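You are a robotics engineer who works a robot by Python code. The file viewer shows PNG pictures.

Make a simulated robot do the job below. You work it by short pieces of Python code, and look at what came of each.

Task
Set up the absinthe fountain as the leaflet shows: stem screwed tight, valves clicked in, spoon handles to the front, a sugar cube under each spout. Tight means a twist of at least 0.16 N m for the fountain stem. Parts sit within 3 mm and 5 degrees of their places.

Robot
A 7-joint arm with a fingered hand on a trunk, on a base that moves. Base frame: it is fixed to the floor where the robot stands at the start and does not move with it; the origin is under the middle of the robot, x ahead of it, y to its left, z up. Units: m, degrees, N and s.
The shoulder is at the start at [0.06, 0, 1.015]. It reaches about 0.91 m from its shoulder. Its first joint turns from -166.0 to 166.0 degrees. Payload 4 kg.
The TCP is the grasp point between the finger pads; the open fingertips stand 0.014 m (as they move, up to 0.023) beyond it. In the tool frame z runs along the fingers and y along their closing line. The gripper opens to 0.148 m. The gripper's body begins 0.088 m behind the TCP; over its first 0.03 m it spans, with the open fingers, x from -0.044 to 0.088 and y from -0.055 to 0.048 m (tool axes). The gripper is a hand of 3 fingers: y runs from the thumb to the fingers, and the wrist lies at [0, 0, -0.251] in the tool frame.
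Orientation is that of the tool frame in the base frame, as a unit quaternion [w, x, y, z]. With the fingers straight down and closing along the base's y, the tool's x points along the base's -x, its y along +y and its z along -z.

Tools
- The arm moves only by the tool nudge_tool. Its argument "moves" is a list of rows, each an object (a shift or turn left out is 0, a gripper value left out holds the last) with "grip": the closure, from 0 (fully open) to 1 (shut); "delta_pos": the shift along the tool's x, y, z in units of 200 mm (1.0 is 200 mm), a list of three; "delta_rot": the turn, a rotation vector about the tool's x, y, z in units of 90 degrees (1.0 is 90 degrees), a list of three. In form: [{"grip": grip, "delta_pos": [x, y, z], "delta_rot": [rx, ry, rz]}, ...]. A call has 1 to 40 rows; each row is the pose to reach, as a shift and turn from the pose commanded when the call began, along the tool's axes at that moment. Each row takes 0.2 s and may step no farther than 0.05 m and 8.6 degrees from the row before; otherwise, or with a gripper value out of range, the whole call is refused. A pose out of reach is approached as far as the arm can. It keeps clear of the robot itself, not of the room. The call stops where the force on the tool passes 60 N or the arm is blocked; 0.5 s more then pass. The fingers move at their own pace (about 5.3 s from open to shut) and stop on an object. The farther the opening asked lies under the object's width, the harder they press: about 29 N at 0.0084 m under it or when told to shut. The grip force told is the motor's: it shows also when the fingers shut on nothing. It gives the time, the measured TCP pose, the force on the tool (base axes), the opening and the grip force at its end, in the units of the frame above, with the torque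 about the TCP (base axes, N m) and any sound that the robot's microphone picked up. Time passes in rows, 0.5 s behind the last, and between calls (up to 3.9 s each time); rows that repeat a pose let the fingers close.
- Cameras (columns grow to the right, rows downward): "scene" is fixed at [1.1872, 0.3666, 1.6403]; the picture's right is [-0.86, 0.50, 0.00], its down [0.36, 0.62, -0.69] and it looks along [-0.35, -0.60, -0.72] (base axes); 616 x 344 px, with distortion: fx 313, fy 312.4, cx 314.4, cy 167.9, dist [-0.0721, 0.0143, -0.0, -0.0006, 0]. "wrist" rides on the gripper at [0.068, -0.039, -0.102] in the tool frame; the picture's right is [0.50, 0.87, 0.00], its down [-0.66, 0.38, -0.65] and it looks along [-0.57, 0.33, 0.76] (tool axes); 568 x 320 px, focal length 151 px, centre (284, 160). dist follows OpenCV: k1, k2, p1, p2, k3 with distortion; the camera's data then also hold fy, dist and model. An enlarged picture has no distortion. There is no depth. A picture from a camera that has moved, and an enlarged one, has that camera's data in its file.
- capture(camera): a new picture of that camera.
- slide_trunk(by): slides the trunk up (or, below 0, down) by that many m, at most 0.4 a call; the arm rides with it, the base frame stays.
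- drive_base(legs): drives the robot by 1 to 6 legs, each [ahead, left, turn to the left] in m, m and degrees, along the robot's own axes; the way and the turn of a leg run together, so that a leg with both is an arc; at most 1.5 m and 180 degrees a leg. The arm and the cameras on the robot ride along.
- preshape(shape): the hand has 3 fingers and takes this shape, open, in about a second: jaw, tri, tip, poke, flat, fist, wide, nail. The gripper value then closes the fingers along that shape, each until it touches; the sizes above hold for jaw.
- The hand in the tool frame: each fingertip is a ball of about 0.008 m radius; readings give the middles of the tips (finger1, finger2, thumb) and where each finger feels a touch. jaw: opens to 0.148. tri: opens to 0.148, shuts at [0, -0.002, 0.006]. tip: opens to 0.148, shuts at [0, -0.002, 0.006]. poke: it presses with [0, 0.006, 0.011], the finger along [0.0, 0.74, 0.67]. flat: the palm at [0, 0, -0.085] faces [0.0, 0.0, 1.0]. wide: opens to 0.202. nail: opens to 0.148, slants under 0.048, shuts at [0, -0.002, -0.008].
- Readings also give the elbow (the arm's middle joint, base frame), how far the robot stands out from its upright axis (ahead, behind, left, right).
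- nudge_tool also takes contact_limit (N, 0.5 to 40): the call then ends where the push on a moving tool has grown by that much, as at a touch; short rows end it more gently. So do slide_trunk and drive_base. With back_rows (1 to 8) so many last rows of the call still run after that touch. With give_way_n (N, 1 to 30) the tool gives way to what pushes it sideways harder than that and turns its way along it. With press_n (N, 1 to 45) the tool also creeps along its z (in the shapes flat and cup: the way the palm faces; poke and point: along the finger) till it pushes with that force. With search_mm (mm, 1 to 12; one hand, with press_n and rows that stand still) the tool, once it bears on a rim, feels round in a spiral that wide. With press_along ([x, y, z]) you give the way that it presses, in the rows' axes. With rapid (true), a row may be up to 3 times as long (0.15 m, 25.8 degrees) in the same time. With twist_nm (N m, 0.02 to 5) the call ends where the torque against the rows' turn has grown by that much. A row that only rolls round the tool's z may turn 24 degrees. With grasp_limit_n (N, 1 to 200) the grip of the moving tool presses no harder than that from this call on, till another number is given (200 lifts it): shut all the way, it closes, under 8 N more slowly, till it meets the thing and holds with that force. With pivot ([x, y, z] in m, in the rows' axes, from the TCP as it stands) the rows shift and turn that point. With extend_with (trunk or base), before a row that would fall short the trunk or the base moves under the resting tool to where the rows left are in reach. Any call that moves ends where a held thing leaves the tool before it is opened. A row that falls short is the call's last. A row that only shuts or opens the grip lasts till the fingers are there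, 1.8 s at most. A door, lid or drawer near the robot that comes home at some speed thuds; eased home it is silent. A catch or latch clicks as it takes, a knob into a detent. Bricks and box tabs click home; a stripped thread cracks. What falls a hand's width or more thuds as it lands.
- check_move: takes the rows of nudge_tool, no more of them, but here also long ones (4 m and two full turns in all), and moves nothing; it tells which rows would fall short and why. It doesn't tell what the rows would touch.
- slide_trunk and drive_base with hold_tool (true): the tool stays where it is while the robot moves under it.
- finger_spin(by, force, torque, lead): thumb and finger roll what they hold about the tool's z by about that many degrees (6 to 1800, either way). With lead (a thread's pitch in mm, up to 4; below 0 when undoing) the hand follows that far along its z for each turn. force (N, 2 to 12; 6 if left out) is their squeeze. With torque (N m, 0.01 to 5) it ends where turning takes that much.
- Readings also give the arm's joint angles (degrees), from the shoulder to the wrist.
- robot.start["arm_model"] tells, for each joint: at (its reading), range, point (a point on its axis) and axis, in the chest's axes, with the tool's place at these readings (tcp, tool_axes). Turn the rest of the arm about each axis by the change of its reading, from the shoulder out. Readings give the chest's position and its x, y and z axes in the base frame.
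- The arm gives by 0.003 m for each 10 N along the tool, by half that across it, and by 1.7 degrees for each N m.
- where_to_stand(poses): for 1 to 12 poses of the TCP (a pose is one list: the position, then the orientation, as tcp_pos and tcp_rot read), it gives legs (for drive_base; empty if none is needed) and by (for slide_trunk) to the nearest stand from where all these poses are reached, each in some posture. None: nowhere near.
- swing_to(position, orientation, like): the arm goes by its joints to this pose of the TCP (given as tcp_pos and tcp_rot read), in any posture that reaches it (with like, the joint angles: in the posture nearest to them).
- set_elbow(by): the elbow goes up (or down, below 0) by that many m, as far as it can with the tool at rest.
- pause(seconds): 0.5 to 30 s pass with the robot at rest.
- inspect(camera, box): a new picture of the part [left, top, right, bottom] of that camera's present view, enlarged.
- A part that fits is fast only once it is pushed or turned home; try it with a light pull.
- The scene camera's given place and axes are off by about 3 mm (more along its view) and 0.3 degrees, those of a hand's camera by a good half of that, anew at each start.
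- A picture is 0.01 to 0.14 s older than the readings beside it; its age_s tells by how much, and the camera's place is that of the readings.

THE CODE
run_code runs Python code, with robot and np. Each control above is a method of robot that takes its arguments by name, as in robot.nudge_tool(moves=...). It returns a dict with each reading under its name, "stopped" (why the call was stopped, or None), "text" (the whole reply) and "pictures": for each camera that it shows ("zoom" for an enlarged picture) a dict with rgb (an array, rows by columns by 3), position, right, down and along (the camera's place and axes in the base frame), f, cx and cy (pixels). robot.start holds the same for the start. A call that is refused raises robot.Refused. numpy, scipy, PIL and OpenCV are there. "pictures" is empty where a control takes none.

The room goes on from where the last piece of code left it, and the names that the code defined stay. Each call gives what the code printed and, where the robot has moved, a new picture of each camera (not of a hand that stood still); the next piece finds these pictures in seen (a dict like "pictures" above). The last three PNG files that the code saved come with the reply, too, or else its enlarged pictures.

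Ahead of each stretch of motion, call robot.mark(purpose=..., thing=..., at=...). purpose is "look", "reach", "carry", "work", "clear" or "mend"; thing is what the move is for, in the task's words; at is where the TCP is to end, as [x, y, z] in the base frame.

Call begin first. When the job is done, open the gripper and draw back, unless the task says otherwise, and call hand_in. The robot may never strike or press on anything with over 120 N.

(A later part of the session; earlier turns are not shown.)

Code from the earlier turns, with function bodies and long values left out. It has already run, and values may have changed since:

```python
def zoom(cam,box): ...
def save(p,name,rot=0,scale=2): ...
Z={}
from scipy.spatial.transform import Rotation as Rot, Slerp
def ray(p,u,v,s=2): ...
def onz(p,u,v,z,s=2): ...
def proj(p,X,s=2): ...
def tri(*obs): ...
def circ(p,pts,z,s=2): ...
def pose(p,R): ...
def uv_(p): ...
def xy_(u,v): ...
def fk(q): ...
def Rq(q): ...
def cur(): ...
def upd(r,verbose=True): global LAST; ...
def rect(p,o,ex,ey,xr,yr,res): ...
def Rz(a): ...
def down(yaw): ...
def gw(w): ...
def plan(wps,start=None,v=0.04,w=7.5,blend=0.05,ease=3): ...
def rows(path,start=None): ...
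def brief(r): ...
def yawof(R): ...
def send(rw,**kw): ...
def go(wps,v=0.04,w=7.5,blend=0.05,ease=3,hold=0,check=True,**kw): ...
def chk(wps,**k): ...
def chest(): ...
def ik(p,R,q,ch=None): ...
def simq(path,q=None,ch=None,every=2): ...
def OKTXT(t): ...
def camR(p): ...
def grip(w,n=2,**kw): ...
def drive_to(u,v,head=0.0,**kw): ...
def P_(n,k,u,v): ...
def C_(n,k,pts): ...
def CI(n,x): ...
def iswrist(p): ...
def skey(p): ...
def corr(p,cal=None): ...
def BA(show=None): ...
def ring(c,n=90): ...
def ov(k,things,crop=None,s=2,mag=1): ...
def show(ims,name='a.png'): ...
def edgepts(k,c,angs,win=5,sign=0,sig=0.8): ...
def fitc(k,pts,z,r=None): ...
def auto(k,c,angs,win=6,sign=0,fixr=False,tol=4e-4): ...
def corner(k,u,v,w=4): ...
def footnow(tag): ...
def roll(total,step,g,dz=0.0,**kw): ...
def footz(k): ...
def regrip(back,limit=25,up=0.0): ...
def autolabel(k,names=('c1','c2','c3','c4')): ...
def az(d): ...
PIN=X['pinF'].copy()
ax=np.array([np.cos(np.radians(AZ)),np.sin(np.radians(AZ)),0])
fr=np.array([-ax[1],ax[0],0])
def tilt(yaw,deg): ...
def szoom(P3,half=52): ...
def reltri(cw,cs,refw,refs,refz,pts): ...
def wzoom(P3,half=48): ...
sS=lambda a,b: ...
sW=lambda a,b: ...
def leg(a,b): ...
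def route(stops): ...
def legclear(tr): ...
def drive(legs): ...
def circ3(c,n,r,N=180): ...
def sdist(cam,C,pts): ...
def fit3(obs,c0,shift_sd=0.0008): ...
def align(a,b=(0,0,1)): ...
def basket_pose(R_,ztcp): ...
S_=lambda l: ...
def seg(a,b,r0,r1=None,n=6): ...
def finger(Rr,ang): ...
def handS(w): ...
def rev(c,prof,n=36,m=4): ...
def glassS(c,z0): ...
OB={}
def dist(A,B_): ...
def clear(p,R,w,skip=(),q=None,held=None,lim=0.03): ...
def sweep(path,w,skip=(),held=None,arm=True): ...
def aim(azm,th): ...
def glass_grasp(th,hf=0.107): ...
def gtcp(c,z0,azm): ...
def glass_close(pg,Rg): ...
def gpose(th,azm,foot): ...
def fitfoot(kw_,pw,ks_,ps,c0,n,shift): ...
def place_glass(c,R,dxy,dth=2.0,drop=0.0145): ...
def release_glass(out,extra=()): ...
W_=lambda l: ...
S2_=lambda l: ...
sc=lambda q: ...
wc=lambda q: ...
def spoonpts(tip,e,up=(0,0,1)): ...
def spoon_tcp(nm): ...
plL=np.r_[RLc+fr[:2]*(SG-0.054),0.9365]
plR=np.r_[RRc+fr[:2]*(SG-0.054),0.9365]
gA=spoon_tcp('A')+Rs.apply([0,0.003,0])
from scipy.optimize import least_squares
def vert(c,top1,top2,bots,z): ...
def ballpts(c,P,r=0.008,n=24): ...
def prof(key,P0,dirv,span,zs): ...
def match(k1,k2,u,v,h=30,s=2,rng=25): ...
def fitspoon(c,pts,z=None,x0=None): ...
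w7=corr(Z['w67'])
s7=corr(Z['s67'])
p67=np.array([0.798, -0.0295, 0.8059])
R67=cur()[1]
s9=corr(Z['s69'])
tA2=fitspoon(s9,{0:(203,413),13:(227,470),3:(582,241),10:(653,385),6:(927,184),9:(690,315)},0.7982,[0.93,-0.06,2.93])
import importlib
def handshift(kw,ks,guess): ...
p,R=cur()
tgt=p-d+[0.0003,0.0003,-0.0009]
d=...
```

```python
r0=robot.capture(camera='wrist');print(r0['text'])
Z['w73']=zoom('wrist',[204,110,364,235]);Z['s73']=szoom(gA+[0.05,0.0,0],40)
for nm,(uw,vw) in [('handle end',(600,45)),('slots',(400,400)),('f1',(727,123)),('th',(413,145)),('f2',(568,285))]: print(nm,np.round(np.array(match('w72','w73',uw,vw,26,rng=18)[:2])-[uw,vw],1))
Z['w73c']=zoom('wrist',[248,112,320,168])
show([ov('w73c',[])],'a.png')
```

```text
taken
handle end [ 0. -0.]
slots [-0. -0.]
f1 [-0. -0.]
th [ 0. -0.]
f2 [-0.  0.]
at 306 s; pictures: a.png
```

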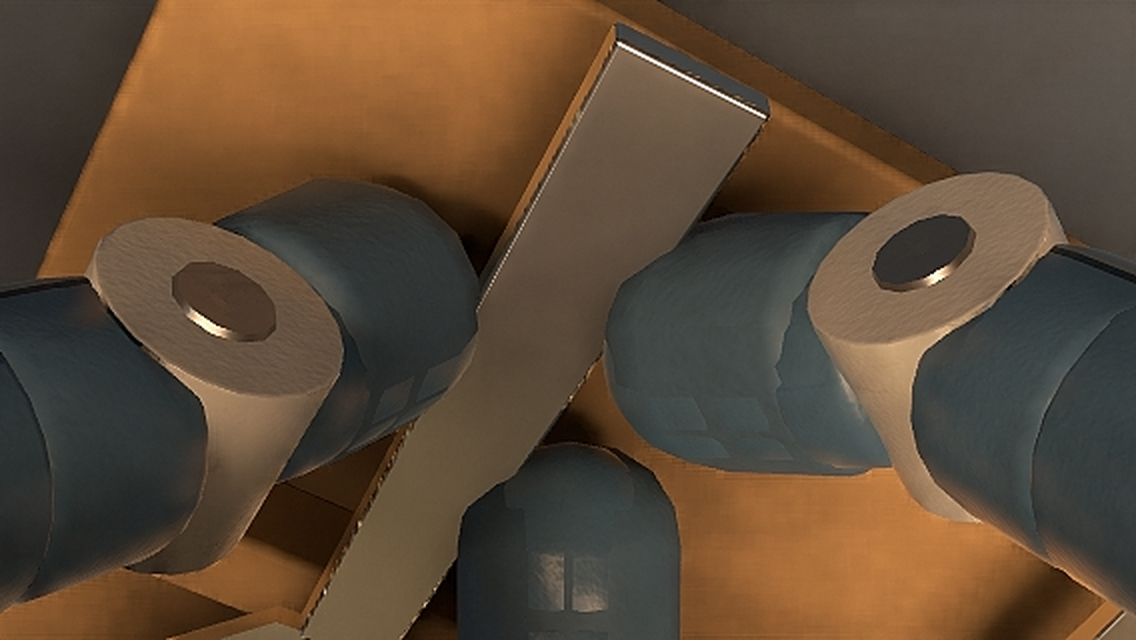

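```python
robot.mark(purpose='carry',thing='spoon',at=[float(x) for x in plR])
r=send([dict(grip=gw(0.017),delta_pos=[0,0,-dz/0.2]) for dz in (0.001,0.0025)])
Z['w74']=zoom('wrist',[204,110,364,235]);Z['s74']=szoom(gA+[0.05,0.0,0],40)
d=handshift('w74','s74',np.array([0,0,0.002]))
def rel(a,b):
    for nm,(uw,vw) in [('handle end',(620,45)),('neck',(470,300)),('slot1',(430,365)),('slot3',(358,472)),('f1',(727,123)),('th',(413,145)),('f2',(568,285))]:
        m=match(a,b,uw,vw,22,rng=20);print(nm,np.round(np.array(m[:2])-[uw,vw],1),round(m[2],2),end='; ')
    print()
rel('w73','w74')
for nm,(uw,vw) in [('slot3',(380,388)),('slot1',(580,322))]: print(nm,np.round(np.array(match('s73','s74',uw,vw,40,rng=18)[:2])-[uw,vw],1))
show([ov('s74',[spoonpts(*tA2)])],'a.png');show([ov('w74',[])],'b.png')
```

```text
{'time_s': 306.5, 'tcp_pos': [0.7995, -0.0286, 0.807], 'force': [-0.6, 0.8, 0.0], 'torque': [0.04, -0.03, 0.03], 'grip_width': 0.0201, 'grip_force': 6.2, 'joint angles': [11.4, 68.6, 29.6, 71.4, 142.7, -49.0, 141.0]} STOP: None
  z axis [ 0.0024  0.0038 -1.    ] yaw -12.17 chest z 1.1534
   fingertips: [[0.0099, 0.0062, 0.0033], [-0.0101, 0.007, 0.003], [0.0003, -0.0162, 0.0052]]
   touch: [[0.0102, -0.0005, 0.0038], [-0.0098, 0.0005, 0.0035], [0.0002, -0.0091, 0.0053]]
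   joints allow a turn about the tool's z of: [40.0, -320.0]
shift mm [0.2699 0.315  1.2633] ['w', 'w', 'w', 's', 's'] [-0.1 -0.3 -1.1  0.9 -0.1 -0.2 -0.4 -0.3 -0.5 -0.1]
handle end [3.1 1.9] 0.94; neck [ 0.2 -3. ] 0.72; slot1 [-0.1 -4.2] 0.97; slot3 [-0.1 -6.2] 0.92; f1 [-2.7  0.9] 0.96; th [ 0.3 -0. ] 0.98; f2 [-0.1 -0. ] 0.99; 
slot3 [ 4.  -1.8]
slot1 [ 2.7 -2.2]
at 307 s; pictures: scene, wrist, a.png, b.png
```

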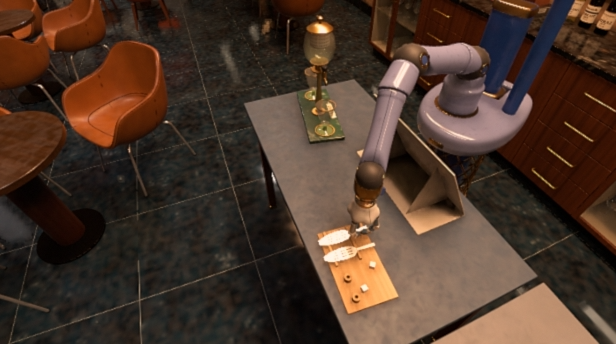

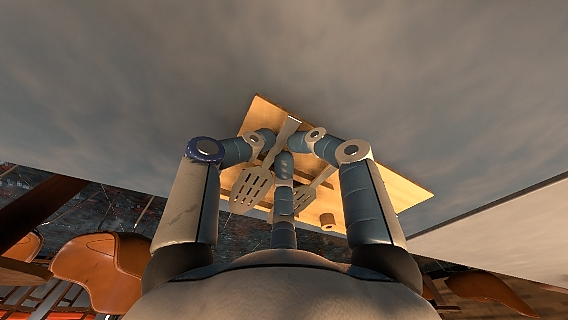

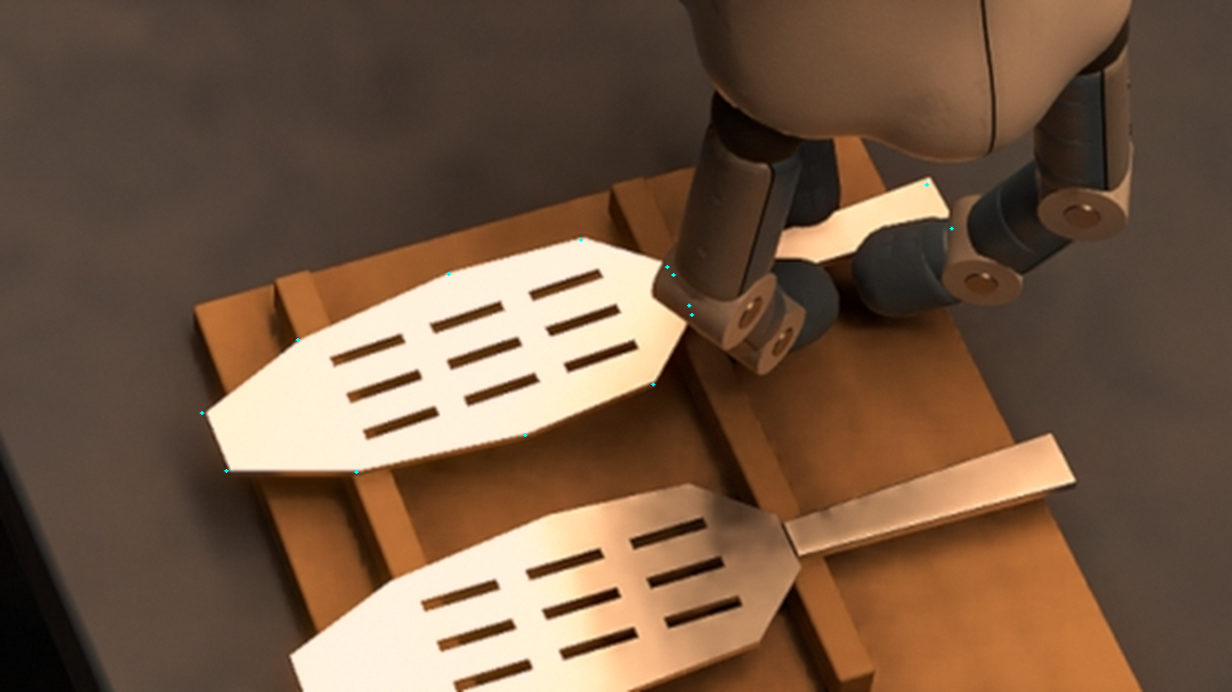

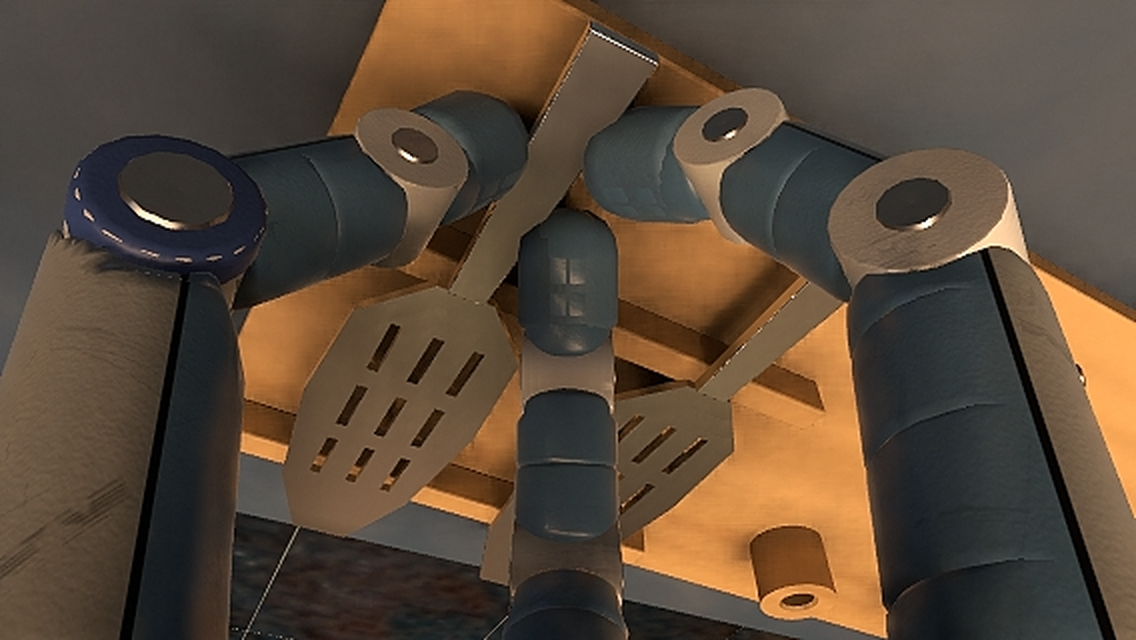

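```python
robot.mark(purpose='mend',thing='spoon',at=[float(x) for x in cur()[0]-[0,0,0.002]])
r=send([dict(grip=gw(0.017),delta_pos=[0,0,0.0019/0.2])]*3,grasp_limit_n=2)
def snap(n,guess=(0,0,0),sh=True):
    Z['w%d'%n]=zoom('wrist',[204,110,364,235]);Z['s%d'%n]=szoom(gA+[0.05,0.0,0],40)
    if sh: handshift('w%d'%n,'s%d'%n,np.array(guess,float))
    show([ov('s%d'%n,[spoonpts(*tA2)])],'a.png');show([ov('w%d'%n,[])],'b.png')
snap(75);rel('w73','w75')
```

```text
{'time_s': 307.6, 'tcp_pos': [0.7993, -0.0275, 0.8063], 'force': [-0.2, 0.2, -0.3], 'torque': [0.04, -0.03, -0.03], 'grip_width': 0.0186, 'grip_force': 2.0, 'joint angles': [11.4, 68.8, 29.6, 71.3, 142.7, -48.9, 141.0]} STOP: None
  z axis [ 0.0024  0.0038 -1.    ] yaw -12.17 chest z 1.1534
   mean force: [0.07, -0.26, -0.02]
   fingertips: [[0.011, 0.007, 0.0053], [-0.0107, 0.0075, 0.0038], [0.0003, -0.0162, 0.0052]]
   touch: [[0.0109, 0.0015, 0.0047], [-0.0117, 0.0019, 0.0037], [0.0005, -0.0093, 0.0058]]
   joints allow a turn about the tool's z of: [40.0, -320.0]
shift mm [0.3218 0.1067 0.214 ] ['w', 'w', 'w', 's', 's'] [ 0.2  0.1  2.3 -1.3  0.1  0.3  0.1 -0.7  1.9  1.5]
handle end [ 5.2 -0.1] 0.94; neck [ 1.9 -3.8] 0.7; slot1 [ 0.3 -2.6] 0.97; slot3 [-0.3 -3.1] 0.94; f1 [ 1.2 -1.8] 0.96; th [ 0.3 -2. ] 0.98; f2 [1.8 0.1] 0.97;
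at 308 s; pictures: scene, wrist, a.png, b.png
```

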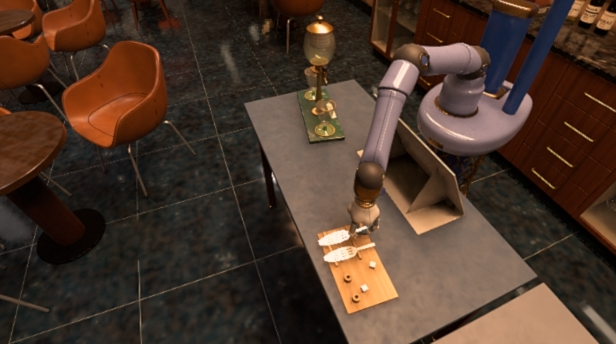

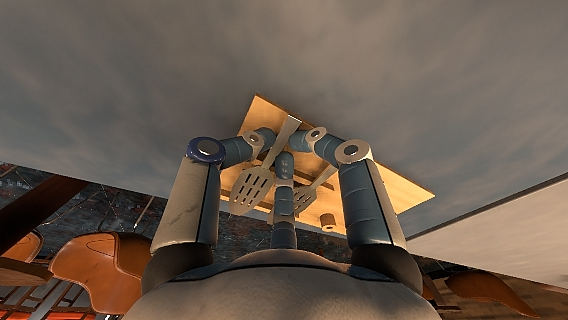

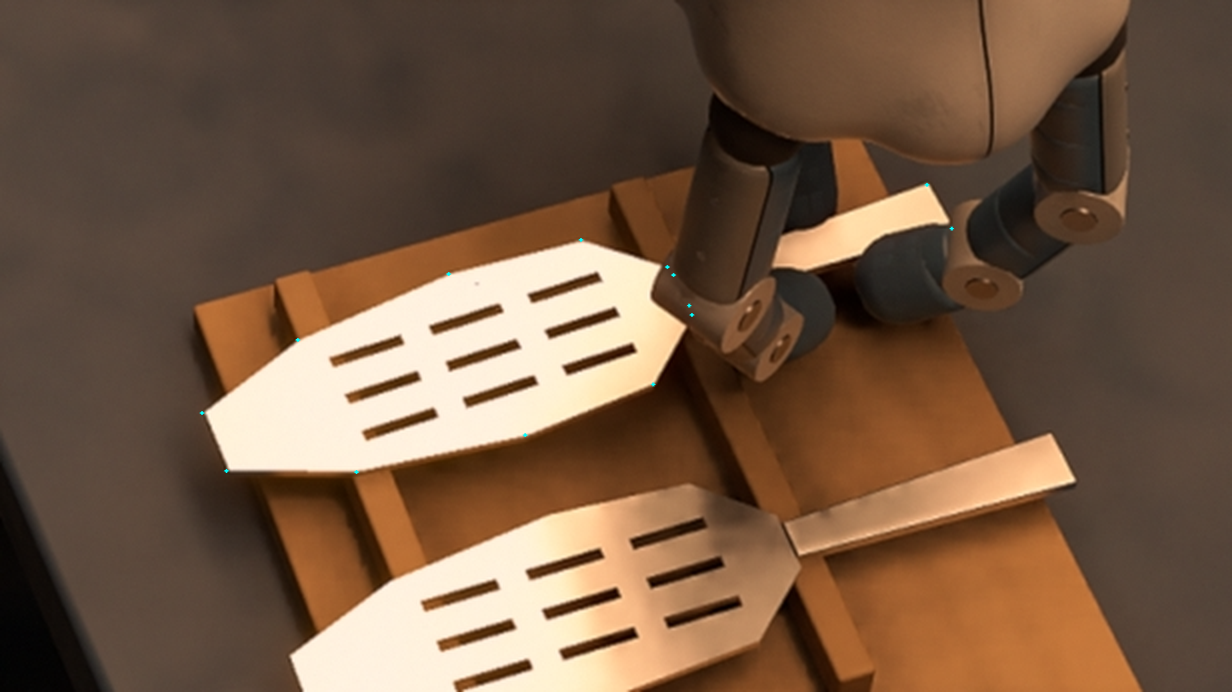

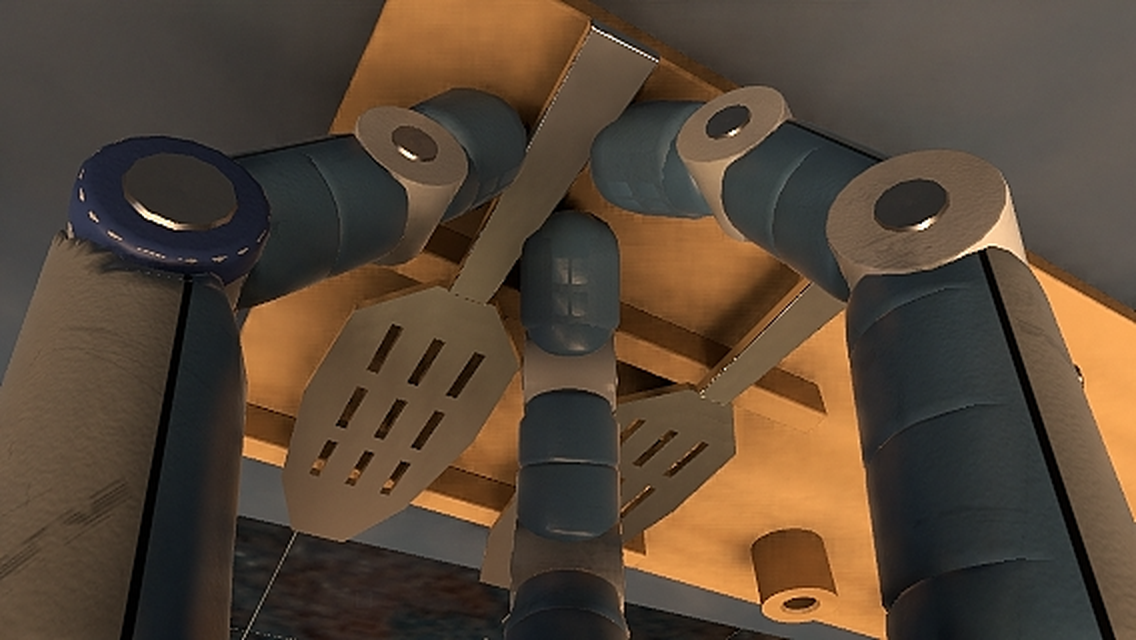

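```python
r=send([dict(grip=gw(0.017),delta_pos=[0,0,0.0005*k/0.2],delta_rot=[5*k/90,0,0]) for k in (0.4,1)],pivot=[0,-0.004,0.0055],grasp_limit_n=2)
snap(76,sh=False);rel('w75','w76')
r=send([dict(grip=gw(0.013))]*2,grasp_limit_n=7.5)
snap(77,sh=False);rel('w75','w77')
show([ov('w76',[])],'c.png')
```

```text
{'time_s': 308.5, 'tcp_pos': [0.7976, -0.0269, 0.8051], 'force': [-0.3, -0.2, 0.6], 'torque': [-0.01, -0.01, -0.04], 'grip_width': 0.0179, 'grip_force': 1.9, 'joint angles': [7.7, 70.1, 27.6, 67.3, 141.9, -53.9, 142.6]} STOP: None
  z axis [-0.0143 -0.0789 -0.9968] yaw -11.94 chest z 1.1534
   fingertips: [[0.0112, 0.008, 0.0052], [-0.0107, 0.0075, 0.0038], [0.0002, -0.0163, 0.0055]]
   touch: [[0.0108, 0.0001, 0.0055], [-0.0118, 0.0015, 0.0053], [0.0011, -0.0101, 0.0056]]
   joints allow a turn about the tool's z of: [40.0, -320.0]
handle end [-2.9 -2. ] 0.9; neck [-0.7  4.2] 0.67; slot1 [-0.2  4.8] 0.96; slot3 [-0.   7.6] 0.87; f1 [-0.4 -0.1] 0.96; th [-1.  -1.9] 0.97; f2 [-1.1 -0.8] 0.93; 
{'time_s': 309.3, 'tcp_pos': [0.7975, -0.0264, 0.8049], 'force': [0.3, -0.2, 0.1], 'torque': [0.0, -0.03, 0.0], 'grip_width': 0.0155, 'grip_force': 7.4, 'joint angles': [7.6, 70.1, 27.6, 67.3, 141.9, -53.9, 142.6]} STOP: None
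  z axis [-0.0123 -0.0791 -0.9968] yaw -11.94 chest z 1.1534
   mean force: [0.16, -0.24, 0.13]
   fingertips: [[0.0069, 0.0073, 0.0034], [-0.0072, 0.0071, 0.0023], [0.0004, -0.0149, 0.005]]
   touch: [[0.0068, 0.0005, 0.0049], [-0.0065, 0.0009, 0.0039], [0.0001, -0.0085, 0.005]]
   joints allow a turn about the tool's z of: [40.0, -320.0]
handle end [3.9 4. ] 0.79; neck [-0.4  4.6] 0.53; slot1 [-1.8  3.5] 0.96; slot3 [-4.1  3.9] 0.96; f1 [-15.4  16.1] 0.94; th [9.6 4. ] 0.93; f2 [  4.3 -10.2] 0.92;
at 309 s; pictures: scene, wrist, a.png, b.png, c.png
```

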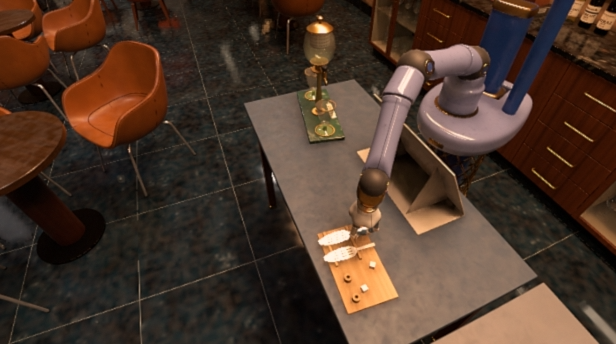

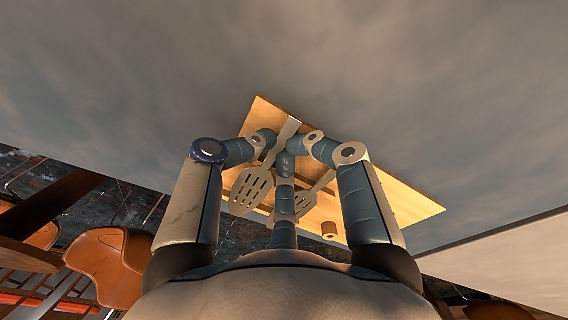

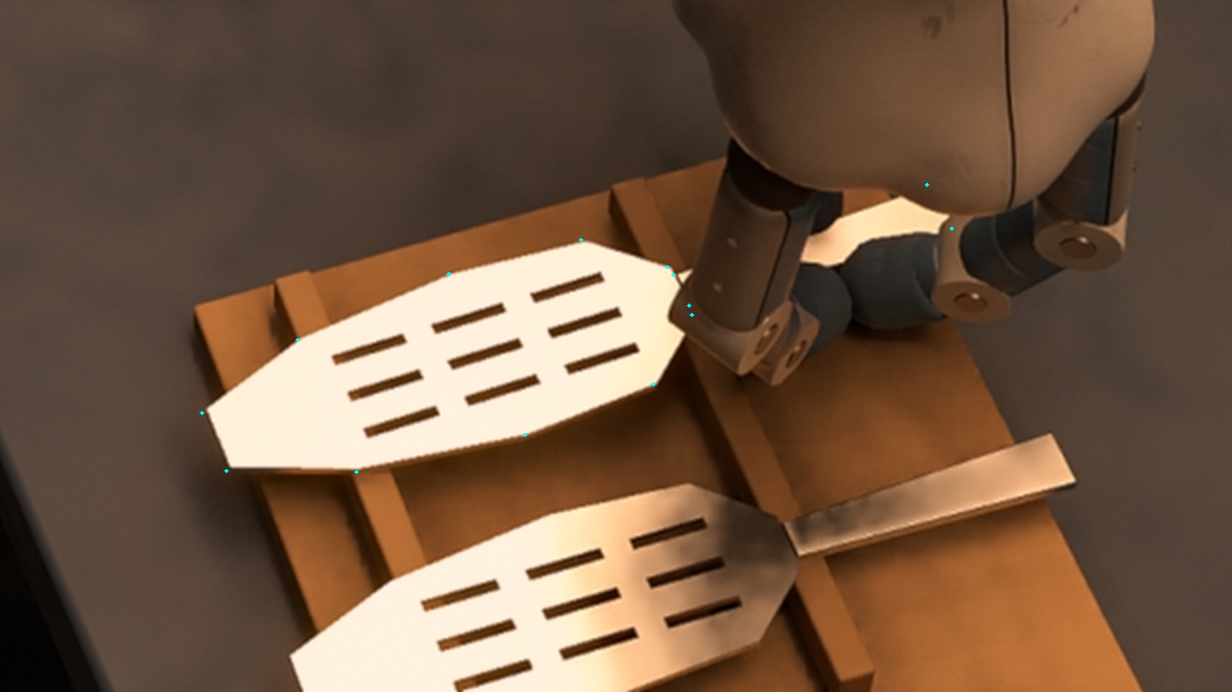

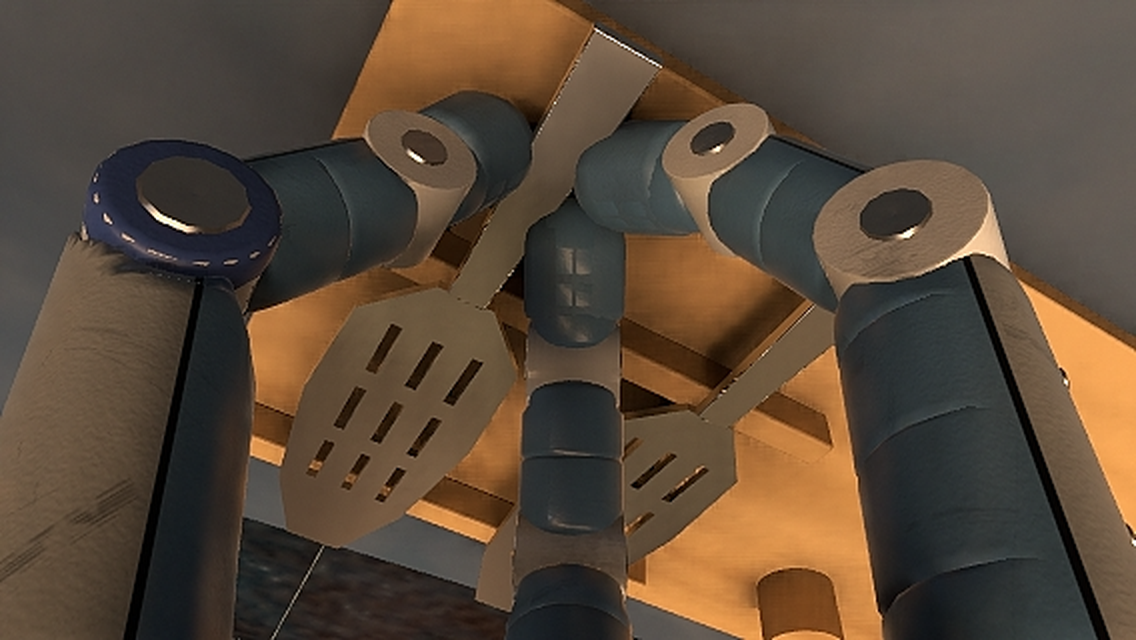

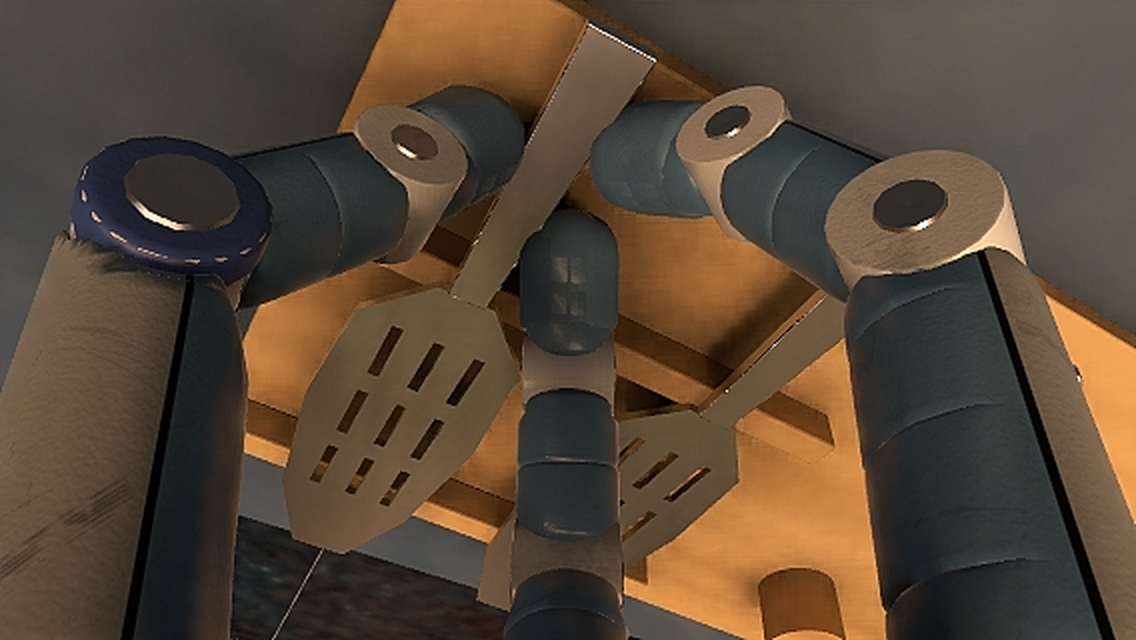

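```python
from scipy.ndimage import gaussian_filter
# spoon's own frame: x = s along the spoon, y = left of e, z up; edge points with normals
def edgefit(keys,R0,t0,free=True,verbose=True):
    """fit spoon top outline+slots to image edges. returns R,t (spoon->base); later cameras get own shift"""
    E=[]
    def addseg(a,b,n):
        a=np.array(a);b=np.array(b)
        for f in np.linspace(0.2,0.8,n): E.append((np.r_[a+f*(b-a),0],np.r_[(b-a)/np.linalg.norm(b-a),0]))
    return None
w3=corr(Z['w73']);s3=corr(Z['s73'])
# slot centres picked in state 73 (spoon flat on its rails)
SW=[(385,351),(426,364),(466,379),(351,410),(388,421),(425,433),(323,461),(358,471),(395,481)]
SS=[(563,287),(580,322),(598,359),(464,319),(481,354),(498,391),(364,351),(381,387),(397,424)]
tw3=fitspoon(w3,{0:(292,534),13:(343,544),3:(355,310),10:(520,365),6:(590,33),7:(657,63),5:(451,294),8:(489,306)},0.7995,[0.93,-0.06,2.93])
def spframe(t,e): return Rot.from_matrix(np.c_[e,np.cross([0,0,1],e),[0,0,1]])
LW=[spframe(*tw3).inv().apply(onz(w3,*u,0.7995)-tw3[0]) for u in SW+[(622,47)]]
LS=[spframe(*tA2).inv().apply(onz(s3,*u,0.7982)-tA2[0]) for u in SS]
def sppose(n,rng=22):
    cw_,cs_=corr(Z['w%d'%n]),corr(Z['s%d'%n])
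    mw=[match('w73','w%d'%n,*u,h=h,rng=rng) for u,h in zip(SW+[(622,47)],[34]*3+[28]*3+[24]*3+[24])];ms=[match('s73','s%d'%n,*u,h=42,rng=rng-6) for u in SS]
    def f(x):
        R=Rot.from_rotvec(x[3:6])*spframe(*tA2)
        return np.concatenate([proj(cw_,tw3[0]+x[:3]+x[6:]+R.apply(l))-m[:2] for l,m in zip(LW,mw)]+[proj(cs_,tA2[0]+x[:3]+R.apply(l))-m[:2] for l,m in zip(LS,ms)]+[x[6:]*500])
    r_=least_squares(f,np.zeros(9),loss='soft_l1');x=r_.x;R=Rot.from_rotvec(x[3:6])*spframe(*tA2)
    print(n,'roll(finger side down +),droop,yaw',np.round(np.degrees(spframe(*tA2).inv().apply(x[3:6]))*[1,-1,1],2),'grasp pt shift',np.round((x[:3]+R.apply([0.135,0,0])-0.135*tA2[1])*1000,2),'rms',np.sqrt((r_.fun**2).mean()).round(2))
for n in (74,75,76,77): sppose(n)
```

```text
rms px 3.04
74 roll(finger side down +),droop,yaw [ 0.4   0.73 -0.22] grasp pt shift [-1.2  -0.21  0.02] rms 0.35
75 roll(finger side down +),droop,yaw [ 0.25  0.19 -0.31] grasp pt shift [0.12 1.3  1.56] rms 0.38
76 roll(finger side down +),droop,yaw [ 0.22 -1.27  0.3 ] grasp pt shift [-0.79  0.15 -0.65] rms 0.52
77 roll(finger side down +),droop,yaw [-0.73 -0.14 -0.65] grasp pt shift [-0.34  1.63  0.93] rms 0.29
at 309 s; pictures: none, as the robot has not moved
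```

```python
r=send([dict(grip=gw(0.008),delta_pos=[0,0,-0.0006/0.2])],grasp_limit_n=14)
snap(78,sh=False);rel('w77','w78');sppose(78)
if not r['stopped'] and r['grip_force']>8:
    p,R=cur();robot.mark(purpose='carry',thing='spoon',at=[float(x) for x in plR])
    r=go([(p+[0,0,0.004],None,None)],v=0.004)
    snap(79,sh=False);rel('w78','w79');sppose(79,26)
```

```text
{'time_s': 310.0, 'tcp_pos': [0.799, -0.0275, 0.8047], 'force': [-0.3, 0.7, 0.0], 'torque': [0.01, 0.01, 0.0], 'grip_width': 0.0148, 'grip_force': 13.7, 'joint angles': [7.7, 70.1, 27.6, 67.0, 141.9, -54.1, 142.4]} STOP: None
  z axis [-0.0143 -0.0789 -0.9968] yaw -11.94 chest z 1.1534
   fingertips: [[0.006, 0.0061, 0.0033], [-0.0063, 0.0071, 0.0033], [0.0004, -0.0149, 0.005]]
   touch: [[0.0039, 0.0022, 0.003], [-0.0062, 0.0018, 0.0028], [0.0001, -0.0104, 0.0055]]
   joints allow a turn about the tool's z of: [40.0, -320.0]
handle end [4.1 2. ] 0.94; neck [-1.  -0.2] 0.75; slot1 [-1.  -0.9] 0.97; slot3 [-0.1 -1.7] 0.86; f1 [-9.7  4.2] 0.93; th [2.6 2. ] 0.96; f2 [-0.2 -3.4] 0.97; 
78 roll(finger side down +),droop,yaw [-2.61 -0.06 -0.38] grasp pt shift [0.07 0.28 1.16] rms 0.4
{'time_s': 311.1, 'tcp_pos': [0.7995, -0.0273, 0.809], 'force': [0.1, -0.2, -0.4], 'torque': [-0.01, -0.02, 0.02], 'grip_width': 0.014, 'grip_force': 13.9, 'joint angles': [7.8, 69.5, 27.7, 67.5, 142.0, -54.2, 142.5]} STOP: None
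  z axis [-0.0123 -0.0791 -0.9968] yaw -11.94 chest z 1.1534
   fingertips: [[0.0058, 0.0051, 0.0029], [-0.0074, 0.0044, 0.0033], [0.0001, -0.0151, 0.0062]]
   touch: [[0.0049, 0.0003, 0.0022], [-0.0048, 0.0011, 0.003], [0.0006, -0.0106, 0.0052]]
   joints allow a turn about the tool's z of: [40.0, -320.0]
handle end [-6. -2.] 0.89; neck [-2.5 -6. ] 0.69; slot1 [-2.1 -8.2] 0.97; slot3 [ -0.3 -12.9] 0.93; f1 [-3.9 -2.2] 0.93; th [-1.9 -2. ] 0.99; f2 [-4.3 -2.6] 0.97; 
79 roll(finger side down +),droop,yaw [-3.8   0.96 -0.23] grasp pt shift [-1.02 -0.83  3.91] rms 0.76
at 311 s; pictures: scene, wrist, a.png, b.png
```

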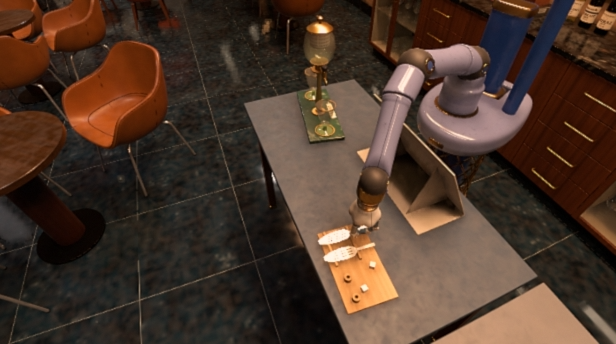

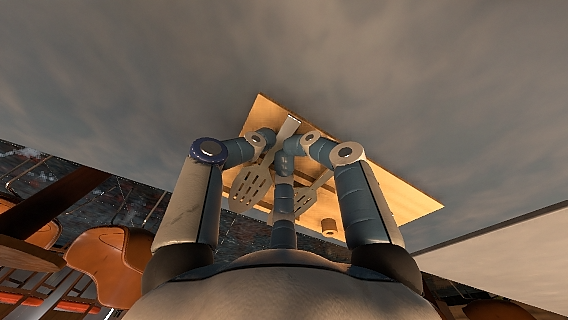

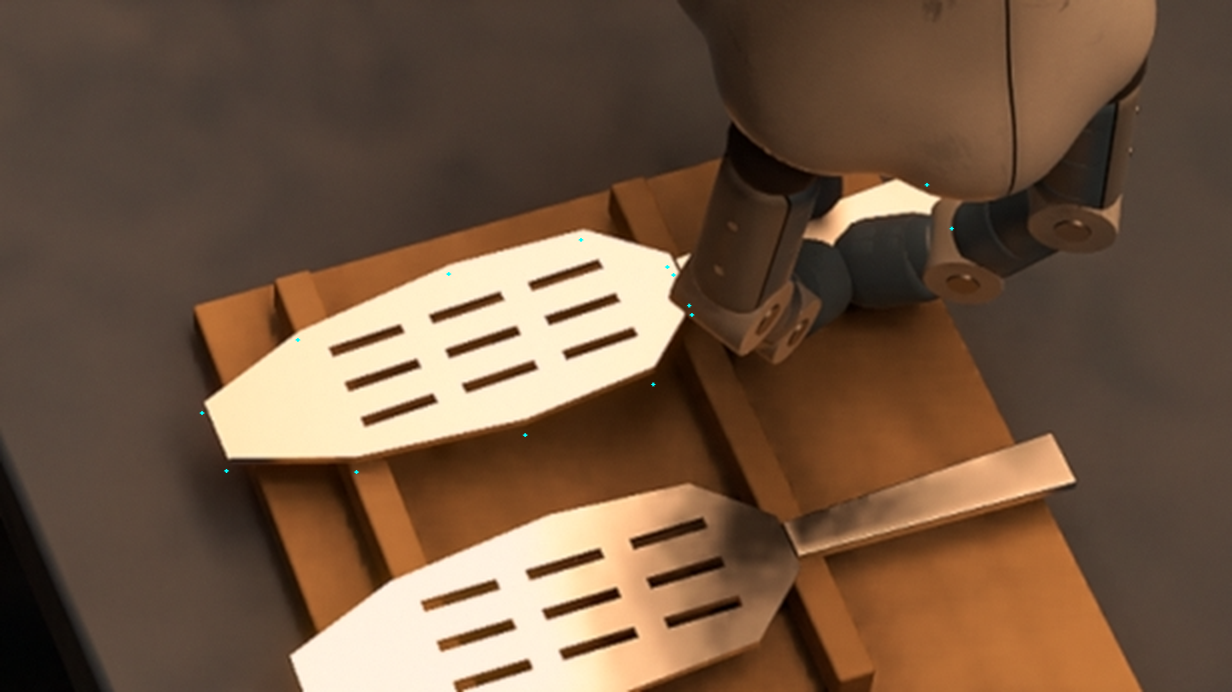

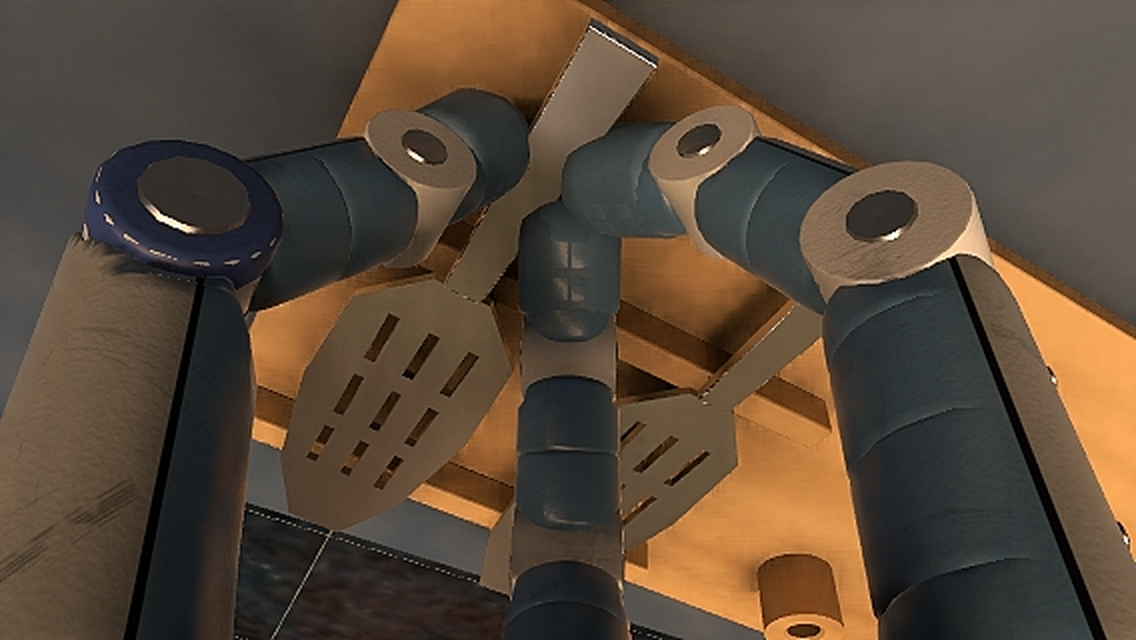

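```python
p,R=cur()
# spoon frame in tool frame
Rsp=spframe(*tA2)*Rot.from_rotvec(np.radians([-3.8,-0.96,-0.23]));RTS=R.inv()*Rsp
print(RTS.as_matrix().round(3))
Rtarget=spframe(None,np.array([fr[0],fr[1],0]));RpA=Rtarget*RTS.inv();print(RpA.apply([0,0,1]),yawof(RpA))
print(list(OB))
ax3=np.r_[ax[:2],0];fr3=np.r_[fr[:2],0]
for nm,pl in (('L',plL),('R',plR)):
    q=pl+0.004*ax3+[0,0,-0.001]
    wps=[(p+[0,0,0.06],R,None),(np.array([0.66,-0.25,0.98]),None,None),(q+0.03*fr3+0.1*ax3+[0,0,0.04],RpA,None),(q+[0,0,0.012],RpA,None)]
    path=chk(wps);sweep(path,0.01);sweep(path[:-1]+[(q,RpA,0)],0.024)
```

```text
[[ 0.999 -0.027 -0.023]
 [-0.03  -0.989 -0.145]
 [-0.019  0.146 -0.989]]
[-0.0314 -0.1437 -0.9891] -21.255973230726273
['urn', 'stem', 'pipeL', 'pipeR', 'leaflet', 'gR', 'gL']
18 rows: every row is in reach
fingertips at the last pose, as now bent (base frame): [[0.549, -0.468, 0.944], [0.561, -0.472, 0.945], [0.548, -0.489, 0.945]]
q end [ 71.  27.  24. 120. 147. -36. 102.] worst {'f1-leaflet': (-4.1, 13), 'body-leaflet': (-0.7, 14), 'f2-gL': (23.1, 17)}
q end [ 70.  29.  23. 121. 145. -34. 104.] worst {'f1-leaflet': (-4.6, 13), 'body-leaflet': (-0.7, 14), 'f2-gL': (11.9, 17)}
24 rows: every row is in reach
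fingertips at the last pose, as now bent (base frame): [[0.458, -0.722, 0.945], [0.47, -0.727, 0.945], [0.456, -0.743, 0.945]]
q end [ 94.  47.  23.  84. 150. -49.  65.] worst {'f1-leaflet': (15.5, 13), 'body-leaflet': (20.7, 13), 'body-urn': (2.6, 20), 'f2-urn': (17.7, 19), 'arm-urn': (22.5, 21), 'f2-pipeR': (26.2, 23), 'f2-gR': (23.1, 23), 'body-pipeR': (28.0, 23)}
q end [ 93.  48.  23.  84. 150. -47.  65.] worst {'f1-leaflet': (13.3, 13), 'body-leaflet': (20.7, 13), 'body-urn': (2.6, 20), 'f2-urn': (17.7, 19), 'arm-urn': (22.5, 21), 'f2-pipeR': (27.7, 23), 'f2-gR': (11.9, 23), 'body-pipeR': (28.2, 23)}
at 311 s; pictures: scene, wrist
```

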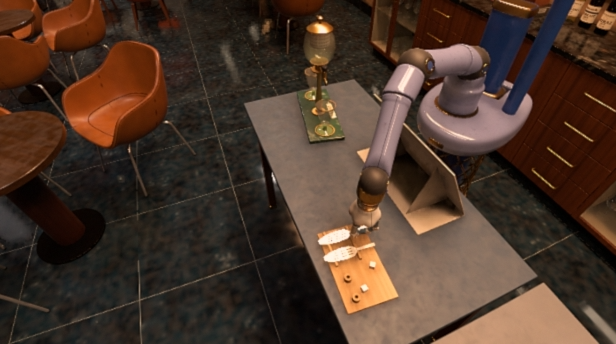

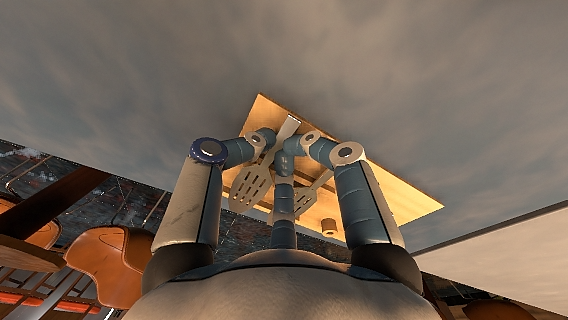

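```python
def af(P): d=np.asarray(P)[...,:2]-np.asarray(PIN)[:2];return np.stack([d@ax3[:2],d@fr3[:2]],-1)
def AF(a,f,z): return np.r_[np.asarray(PIN)[:2]+a*ax3[:2]+f*fr3[:2],z]
p,R=cur();print('tcp',af(p));L_=OB['leaflet'];A_=af(L_[:,:3])
for z0 in (0.78,0.85,0.9,0.95,1.0): m=L_[:,2]>z0;print(z0,A_[m].min(0),A_[m].max(0))
r=go([(p+[0,0,0.016],None,None)],v=0.006)
snap(80,sh=False);rel('w79','w80')
```

```text
tcp [0.6428 0.0038]
0.78 [0.2278 0.1451] [0.6767 0.3676]
0.85 [0.2348 0.1451] [0.6767 0.3341]
0.9 [0.2395 0.1451] [0.6767 0.3119]
0.95 [0.2466 0.1451] [0.6767 0.2784]
1.0 [0.2513 0.1451] [0.6767 0.2561]
{'time_s': 312.4, 'tcp_pos': [0.7976, -0.0265, 0.8271], 'force': [0.0, -0.1, -1.0], 'torque': [-0.03, 0.03, -0.01], 'grip_width': 0.0141, 'grip_force': 14.2, 'joint angles': [8.2, 67.5, 28.3, 68.6, 142.5, -55.3, 142.4]} STOP: None
  z axis [-0.0121 -0.0771 -0.997 ] yaw -11.94 chest z 1.1534
   fingertips: [[0.0058, 0.0051, 0.0029], [-0.0074, 0.0044, 0.0033], [0.0001, -0.0151, 0.0062]]
   touch: [[0.0059, 0.0002, 0.0035], [-0.0057, -0.0007, 0.0058], [0.0006, -0.0106, 0.0048]]
   joints allow a turn about the tool's z of: [40.0, -320.0]
handle end [-13.2   6. ] 0.55; Traceback (most recent call last):
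  File "code141", line 6, in <module>
    snap(80,sh=False);rel('w79','w80')
                      ~~~^^^^^^^^^^^^^
  File "code135", line 7, in rel
    m=match(a,b,uw,vw,22,rng=20);print(nm,np.round(np.array(m[:2])-[uw,vw],1),round(m[2],2),end='; ')
  File "code128", line 7, in match
    return x0+i+f(*m[j,i-1:i+2])+h,y0+j+f(*m[j-1:j+2,i])+h,float(m.max())
                                        ~^^^^^^^^^^^^^^^
TypeError: match.<locals>.<lambda>() missing 3 required positional arguments: 'l', 'c', and 'r_'
at 312 s; pictures: scene, wrist, a.png, b.png
```

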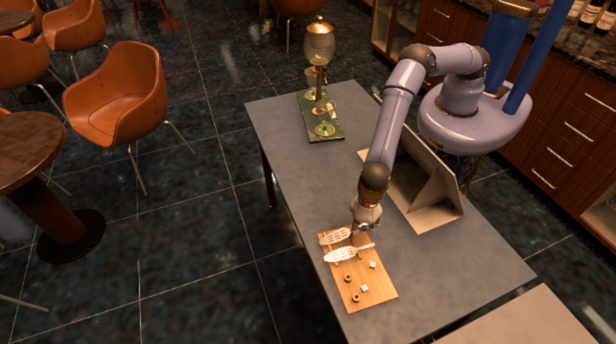

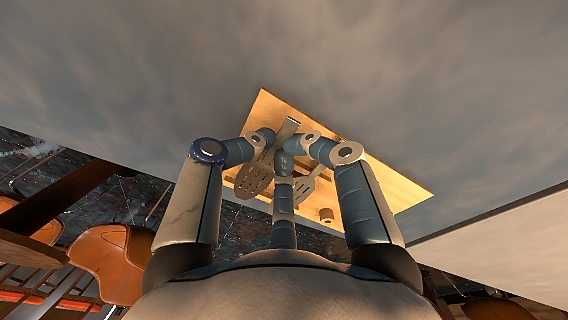

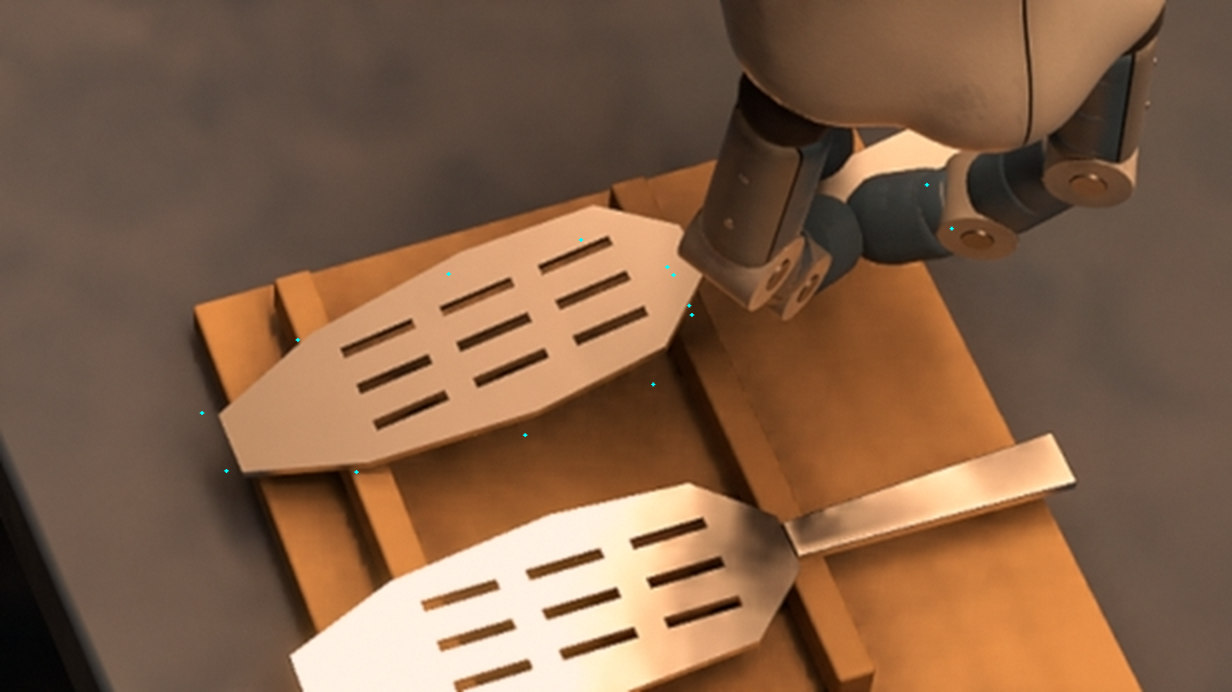

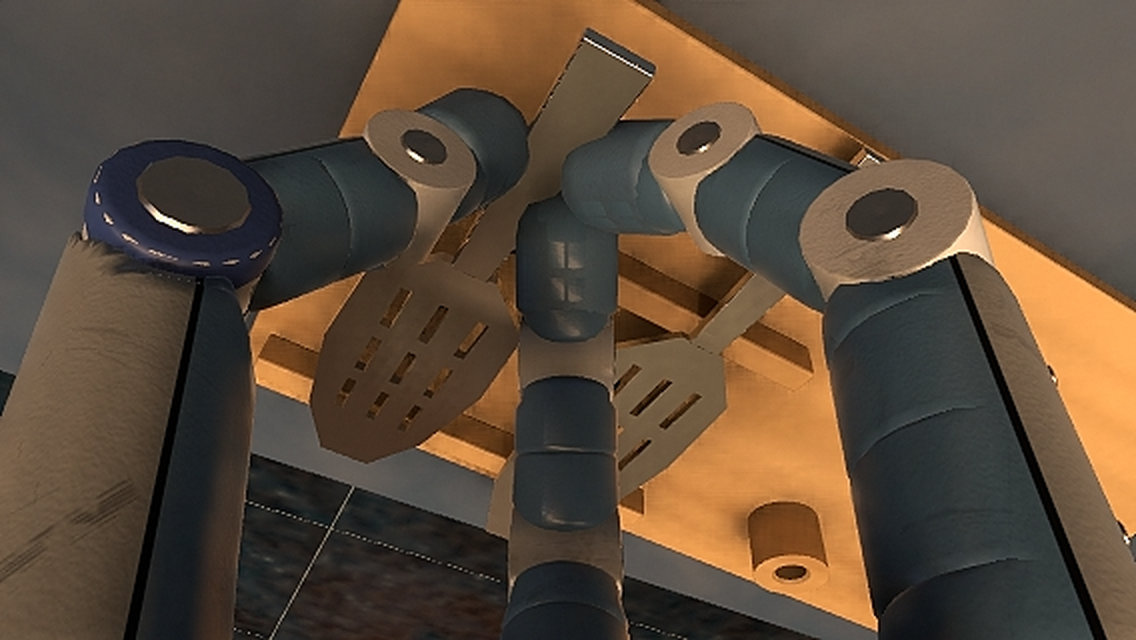

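```python
r=robot.pause(seconds=1.5);upd(r,False);brief(r)
snap(81,sh=False)
for nm,(uw,vw) in [('handle end',(620,55)),('slot1',(434,322)),('slot3',(378,404)),('f1',(699,137)),('th',(423,146)),('f2',(566,270)),('f1base',(880,214))]:
    try: m=match('w80','w81',uw,vw,22,rng=25);print(nm,np.round(np.array(m[:2])-[uw,vw],1),round(m[2],2),end='; ')
    except Exception as e: print(nm,'lost',end='; ')
```

```text
{'time_s': 313.9, 'tcp_pos': [0.7974, -0.0266, 0.8268], 'force': [0.2, 0.3, -0.4], 'torque': [-0.02, 0.01, 0.04], 'grip_width': 0.0156, 'grip_force': 14.3, 'joint angles': [8.1, 67.5, 28.3, 68.6, 142.5, -55.3, 142.4]} STOP: None
  z axis [-0.0121 -0.0771 -0.997 ] yaw -11.94 chest z 1.1534
   mean force: [0.11, 0.22, -0.05]
   fingertips: [[0.0073, 0.0052, 0.003], [-0.0067, 0.0044, 0.0032], [0.0, -0.0156, 0.0043]]
   touch: [[0.0055, -0.0001, 0.0029], [-0.006, 0.0002, 0.0054], [-0.0004, -0.0118, 0.0054]]
handle end [-11.8  -6. ] 0.96; slot1 [-0.1  1.1] 0.89; slot3 [0.2 1.5] 0.79; f1 [-0.1 -0.8] 0.96; th [-2.3  1.1] 0.94; f2 [-0.7  1.6] 0.98; f1base [-0.7  0.1] 0.98; def finger(Rr,ang):
at 314 s; pictures: scene, wrist, a.png, b.png
```

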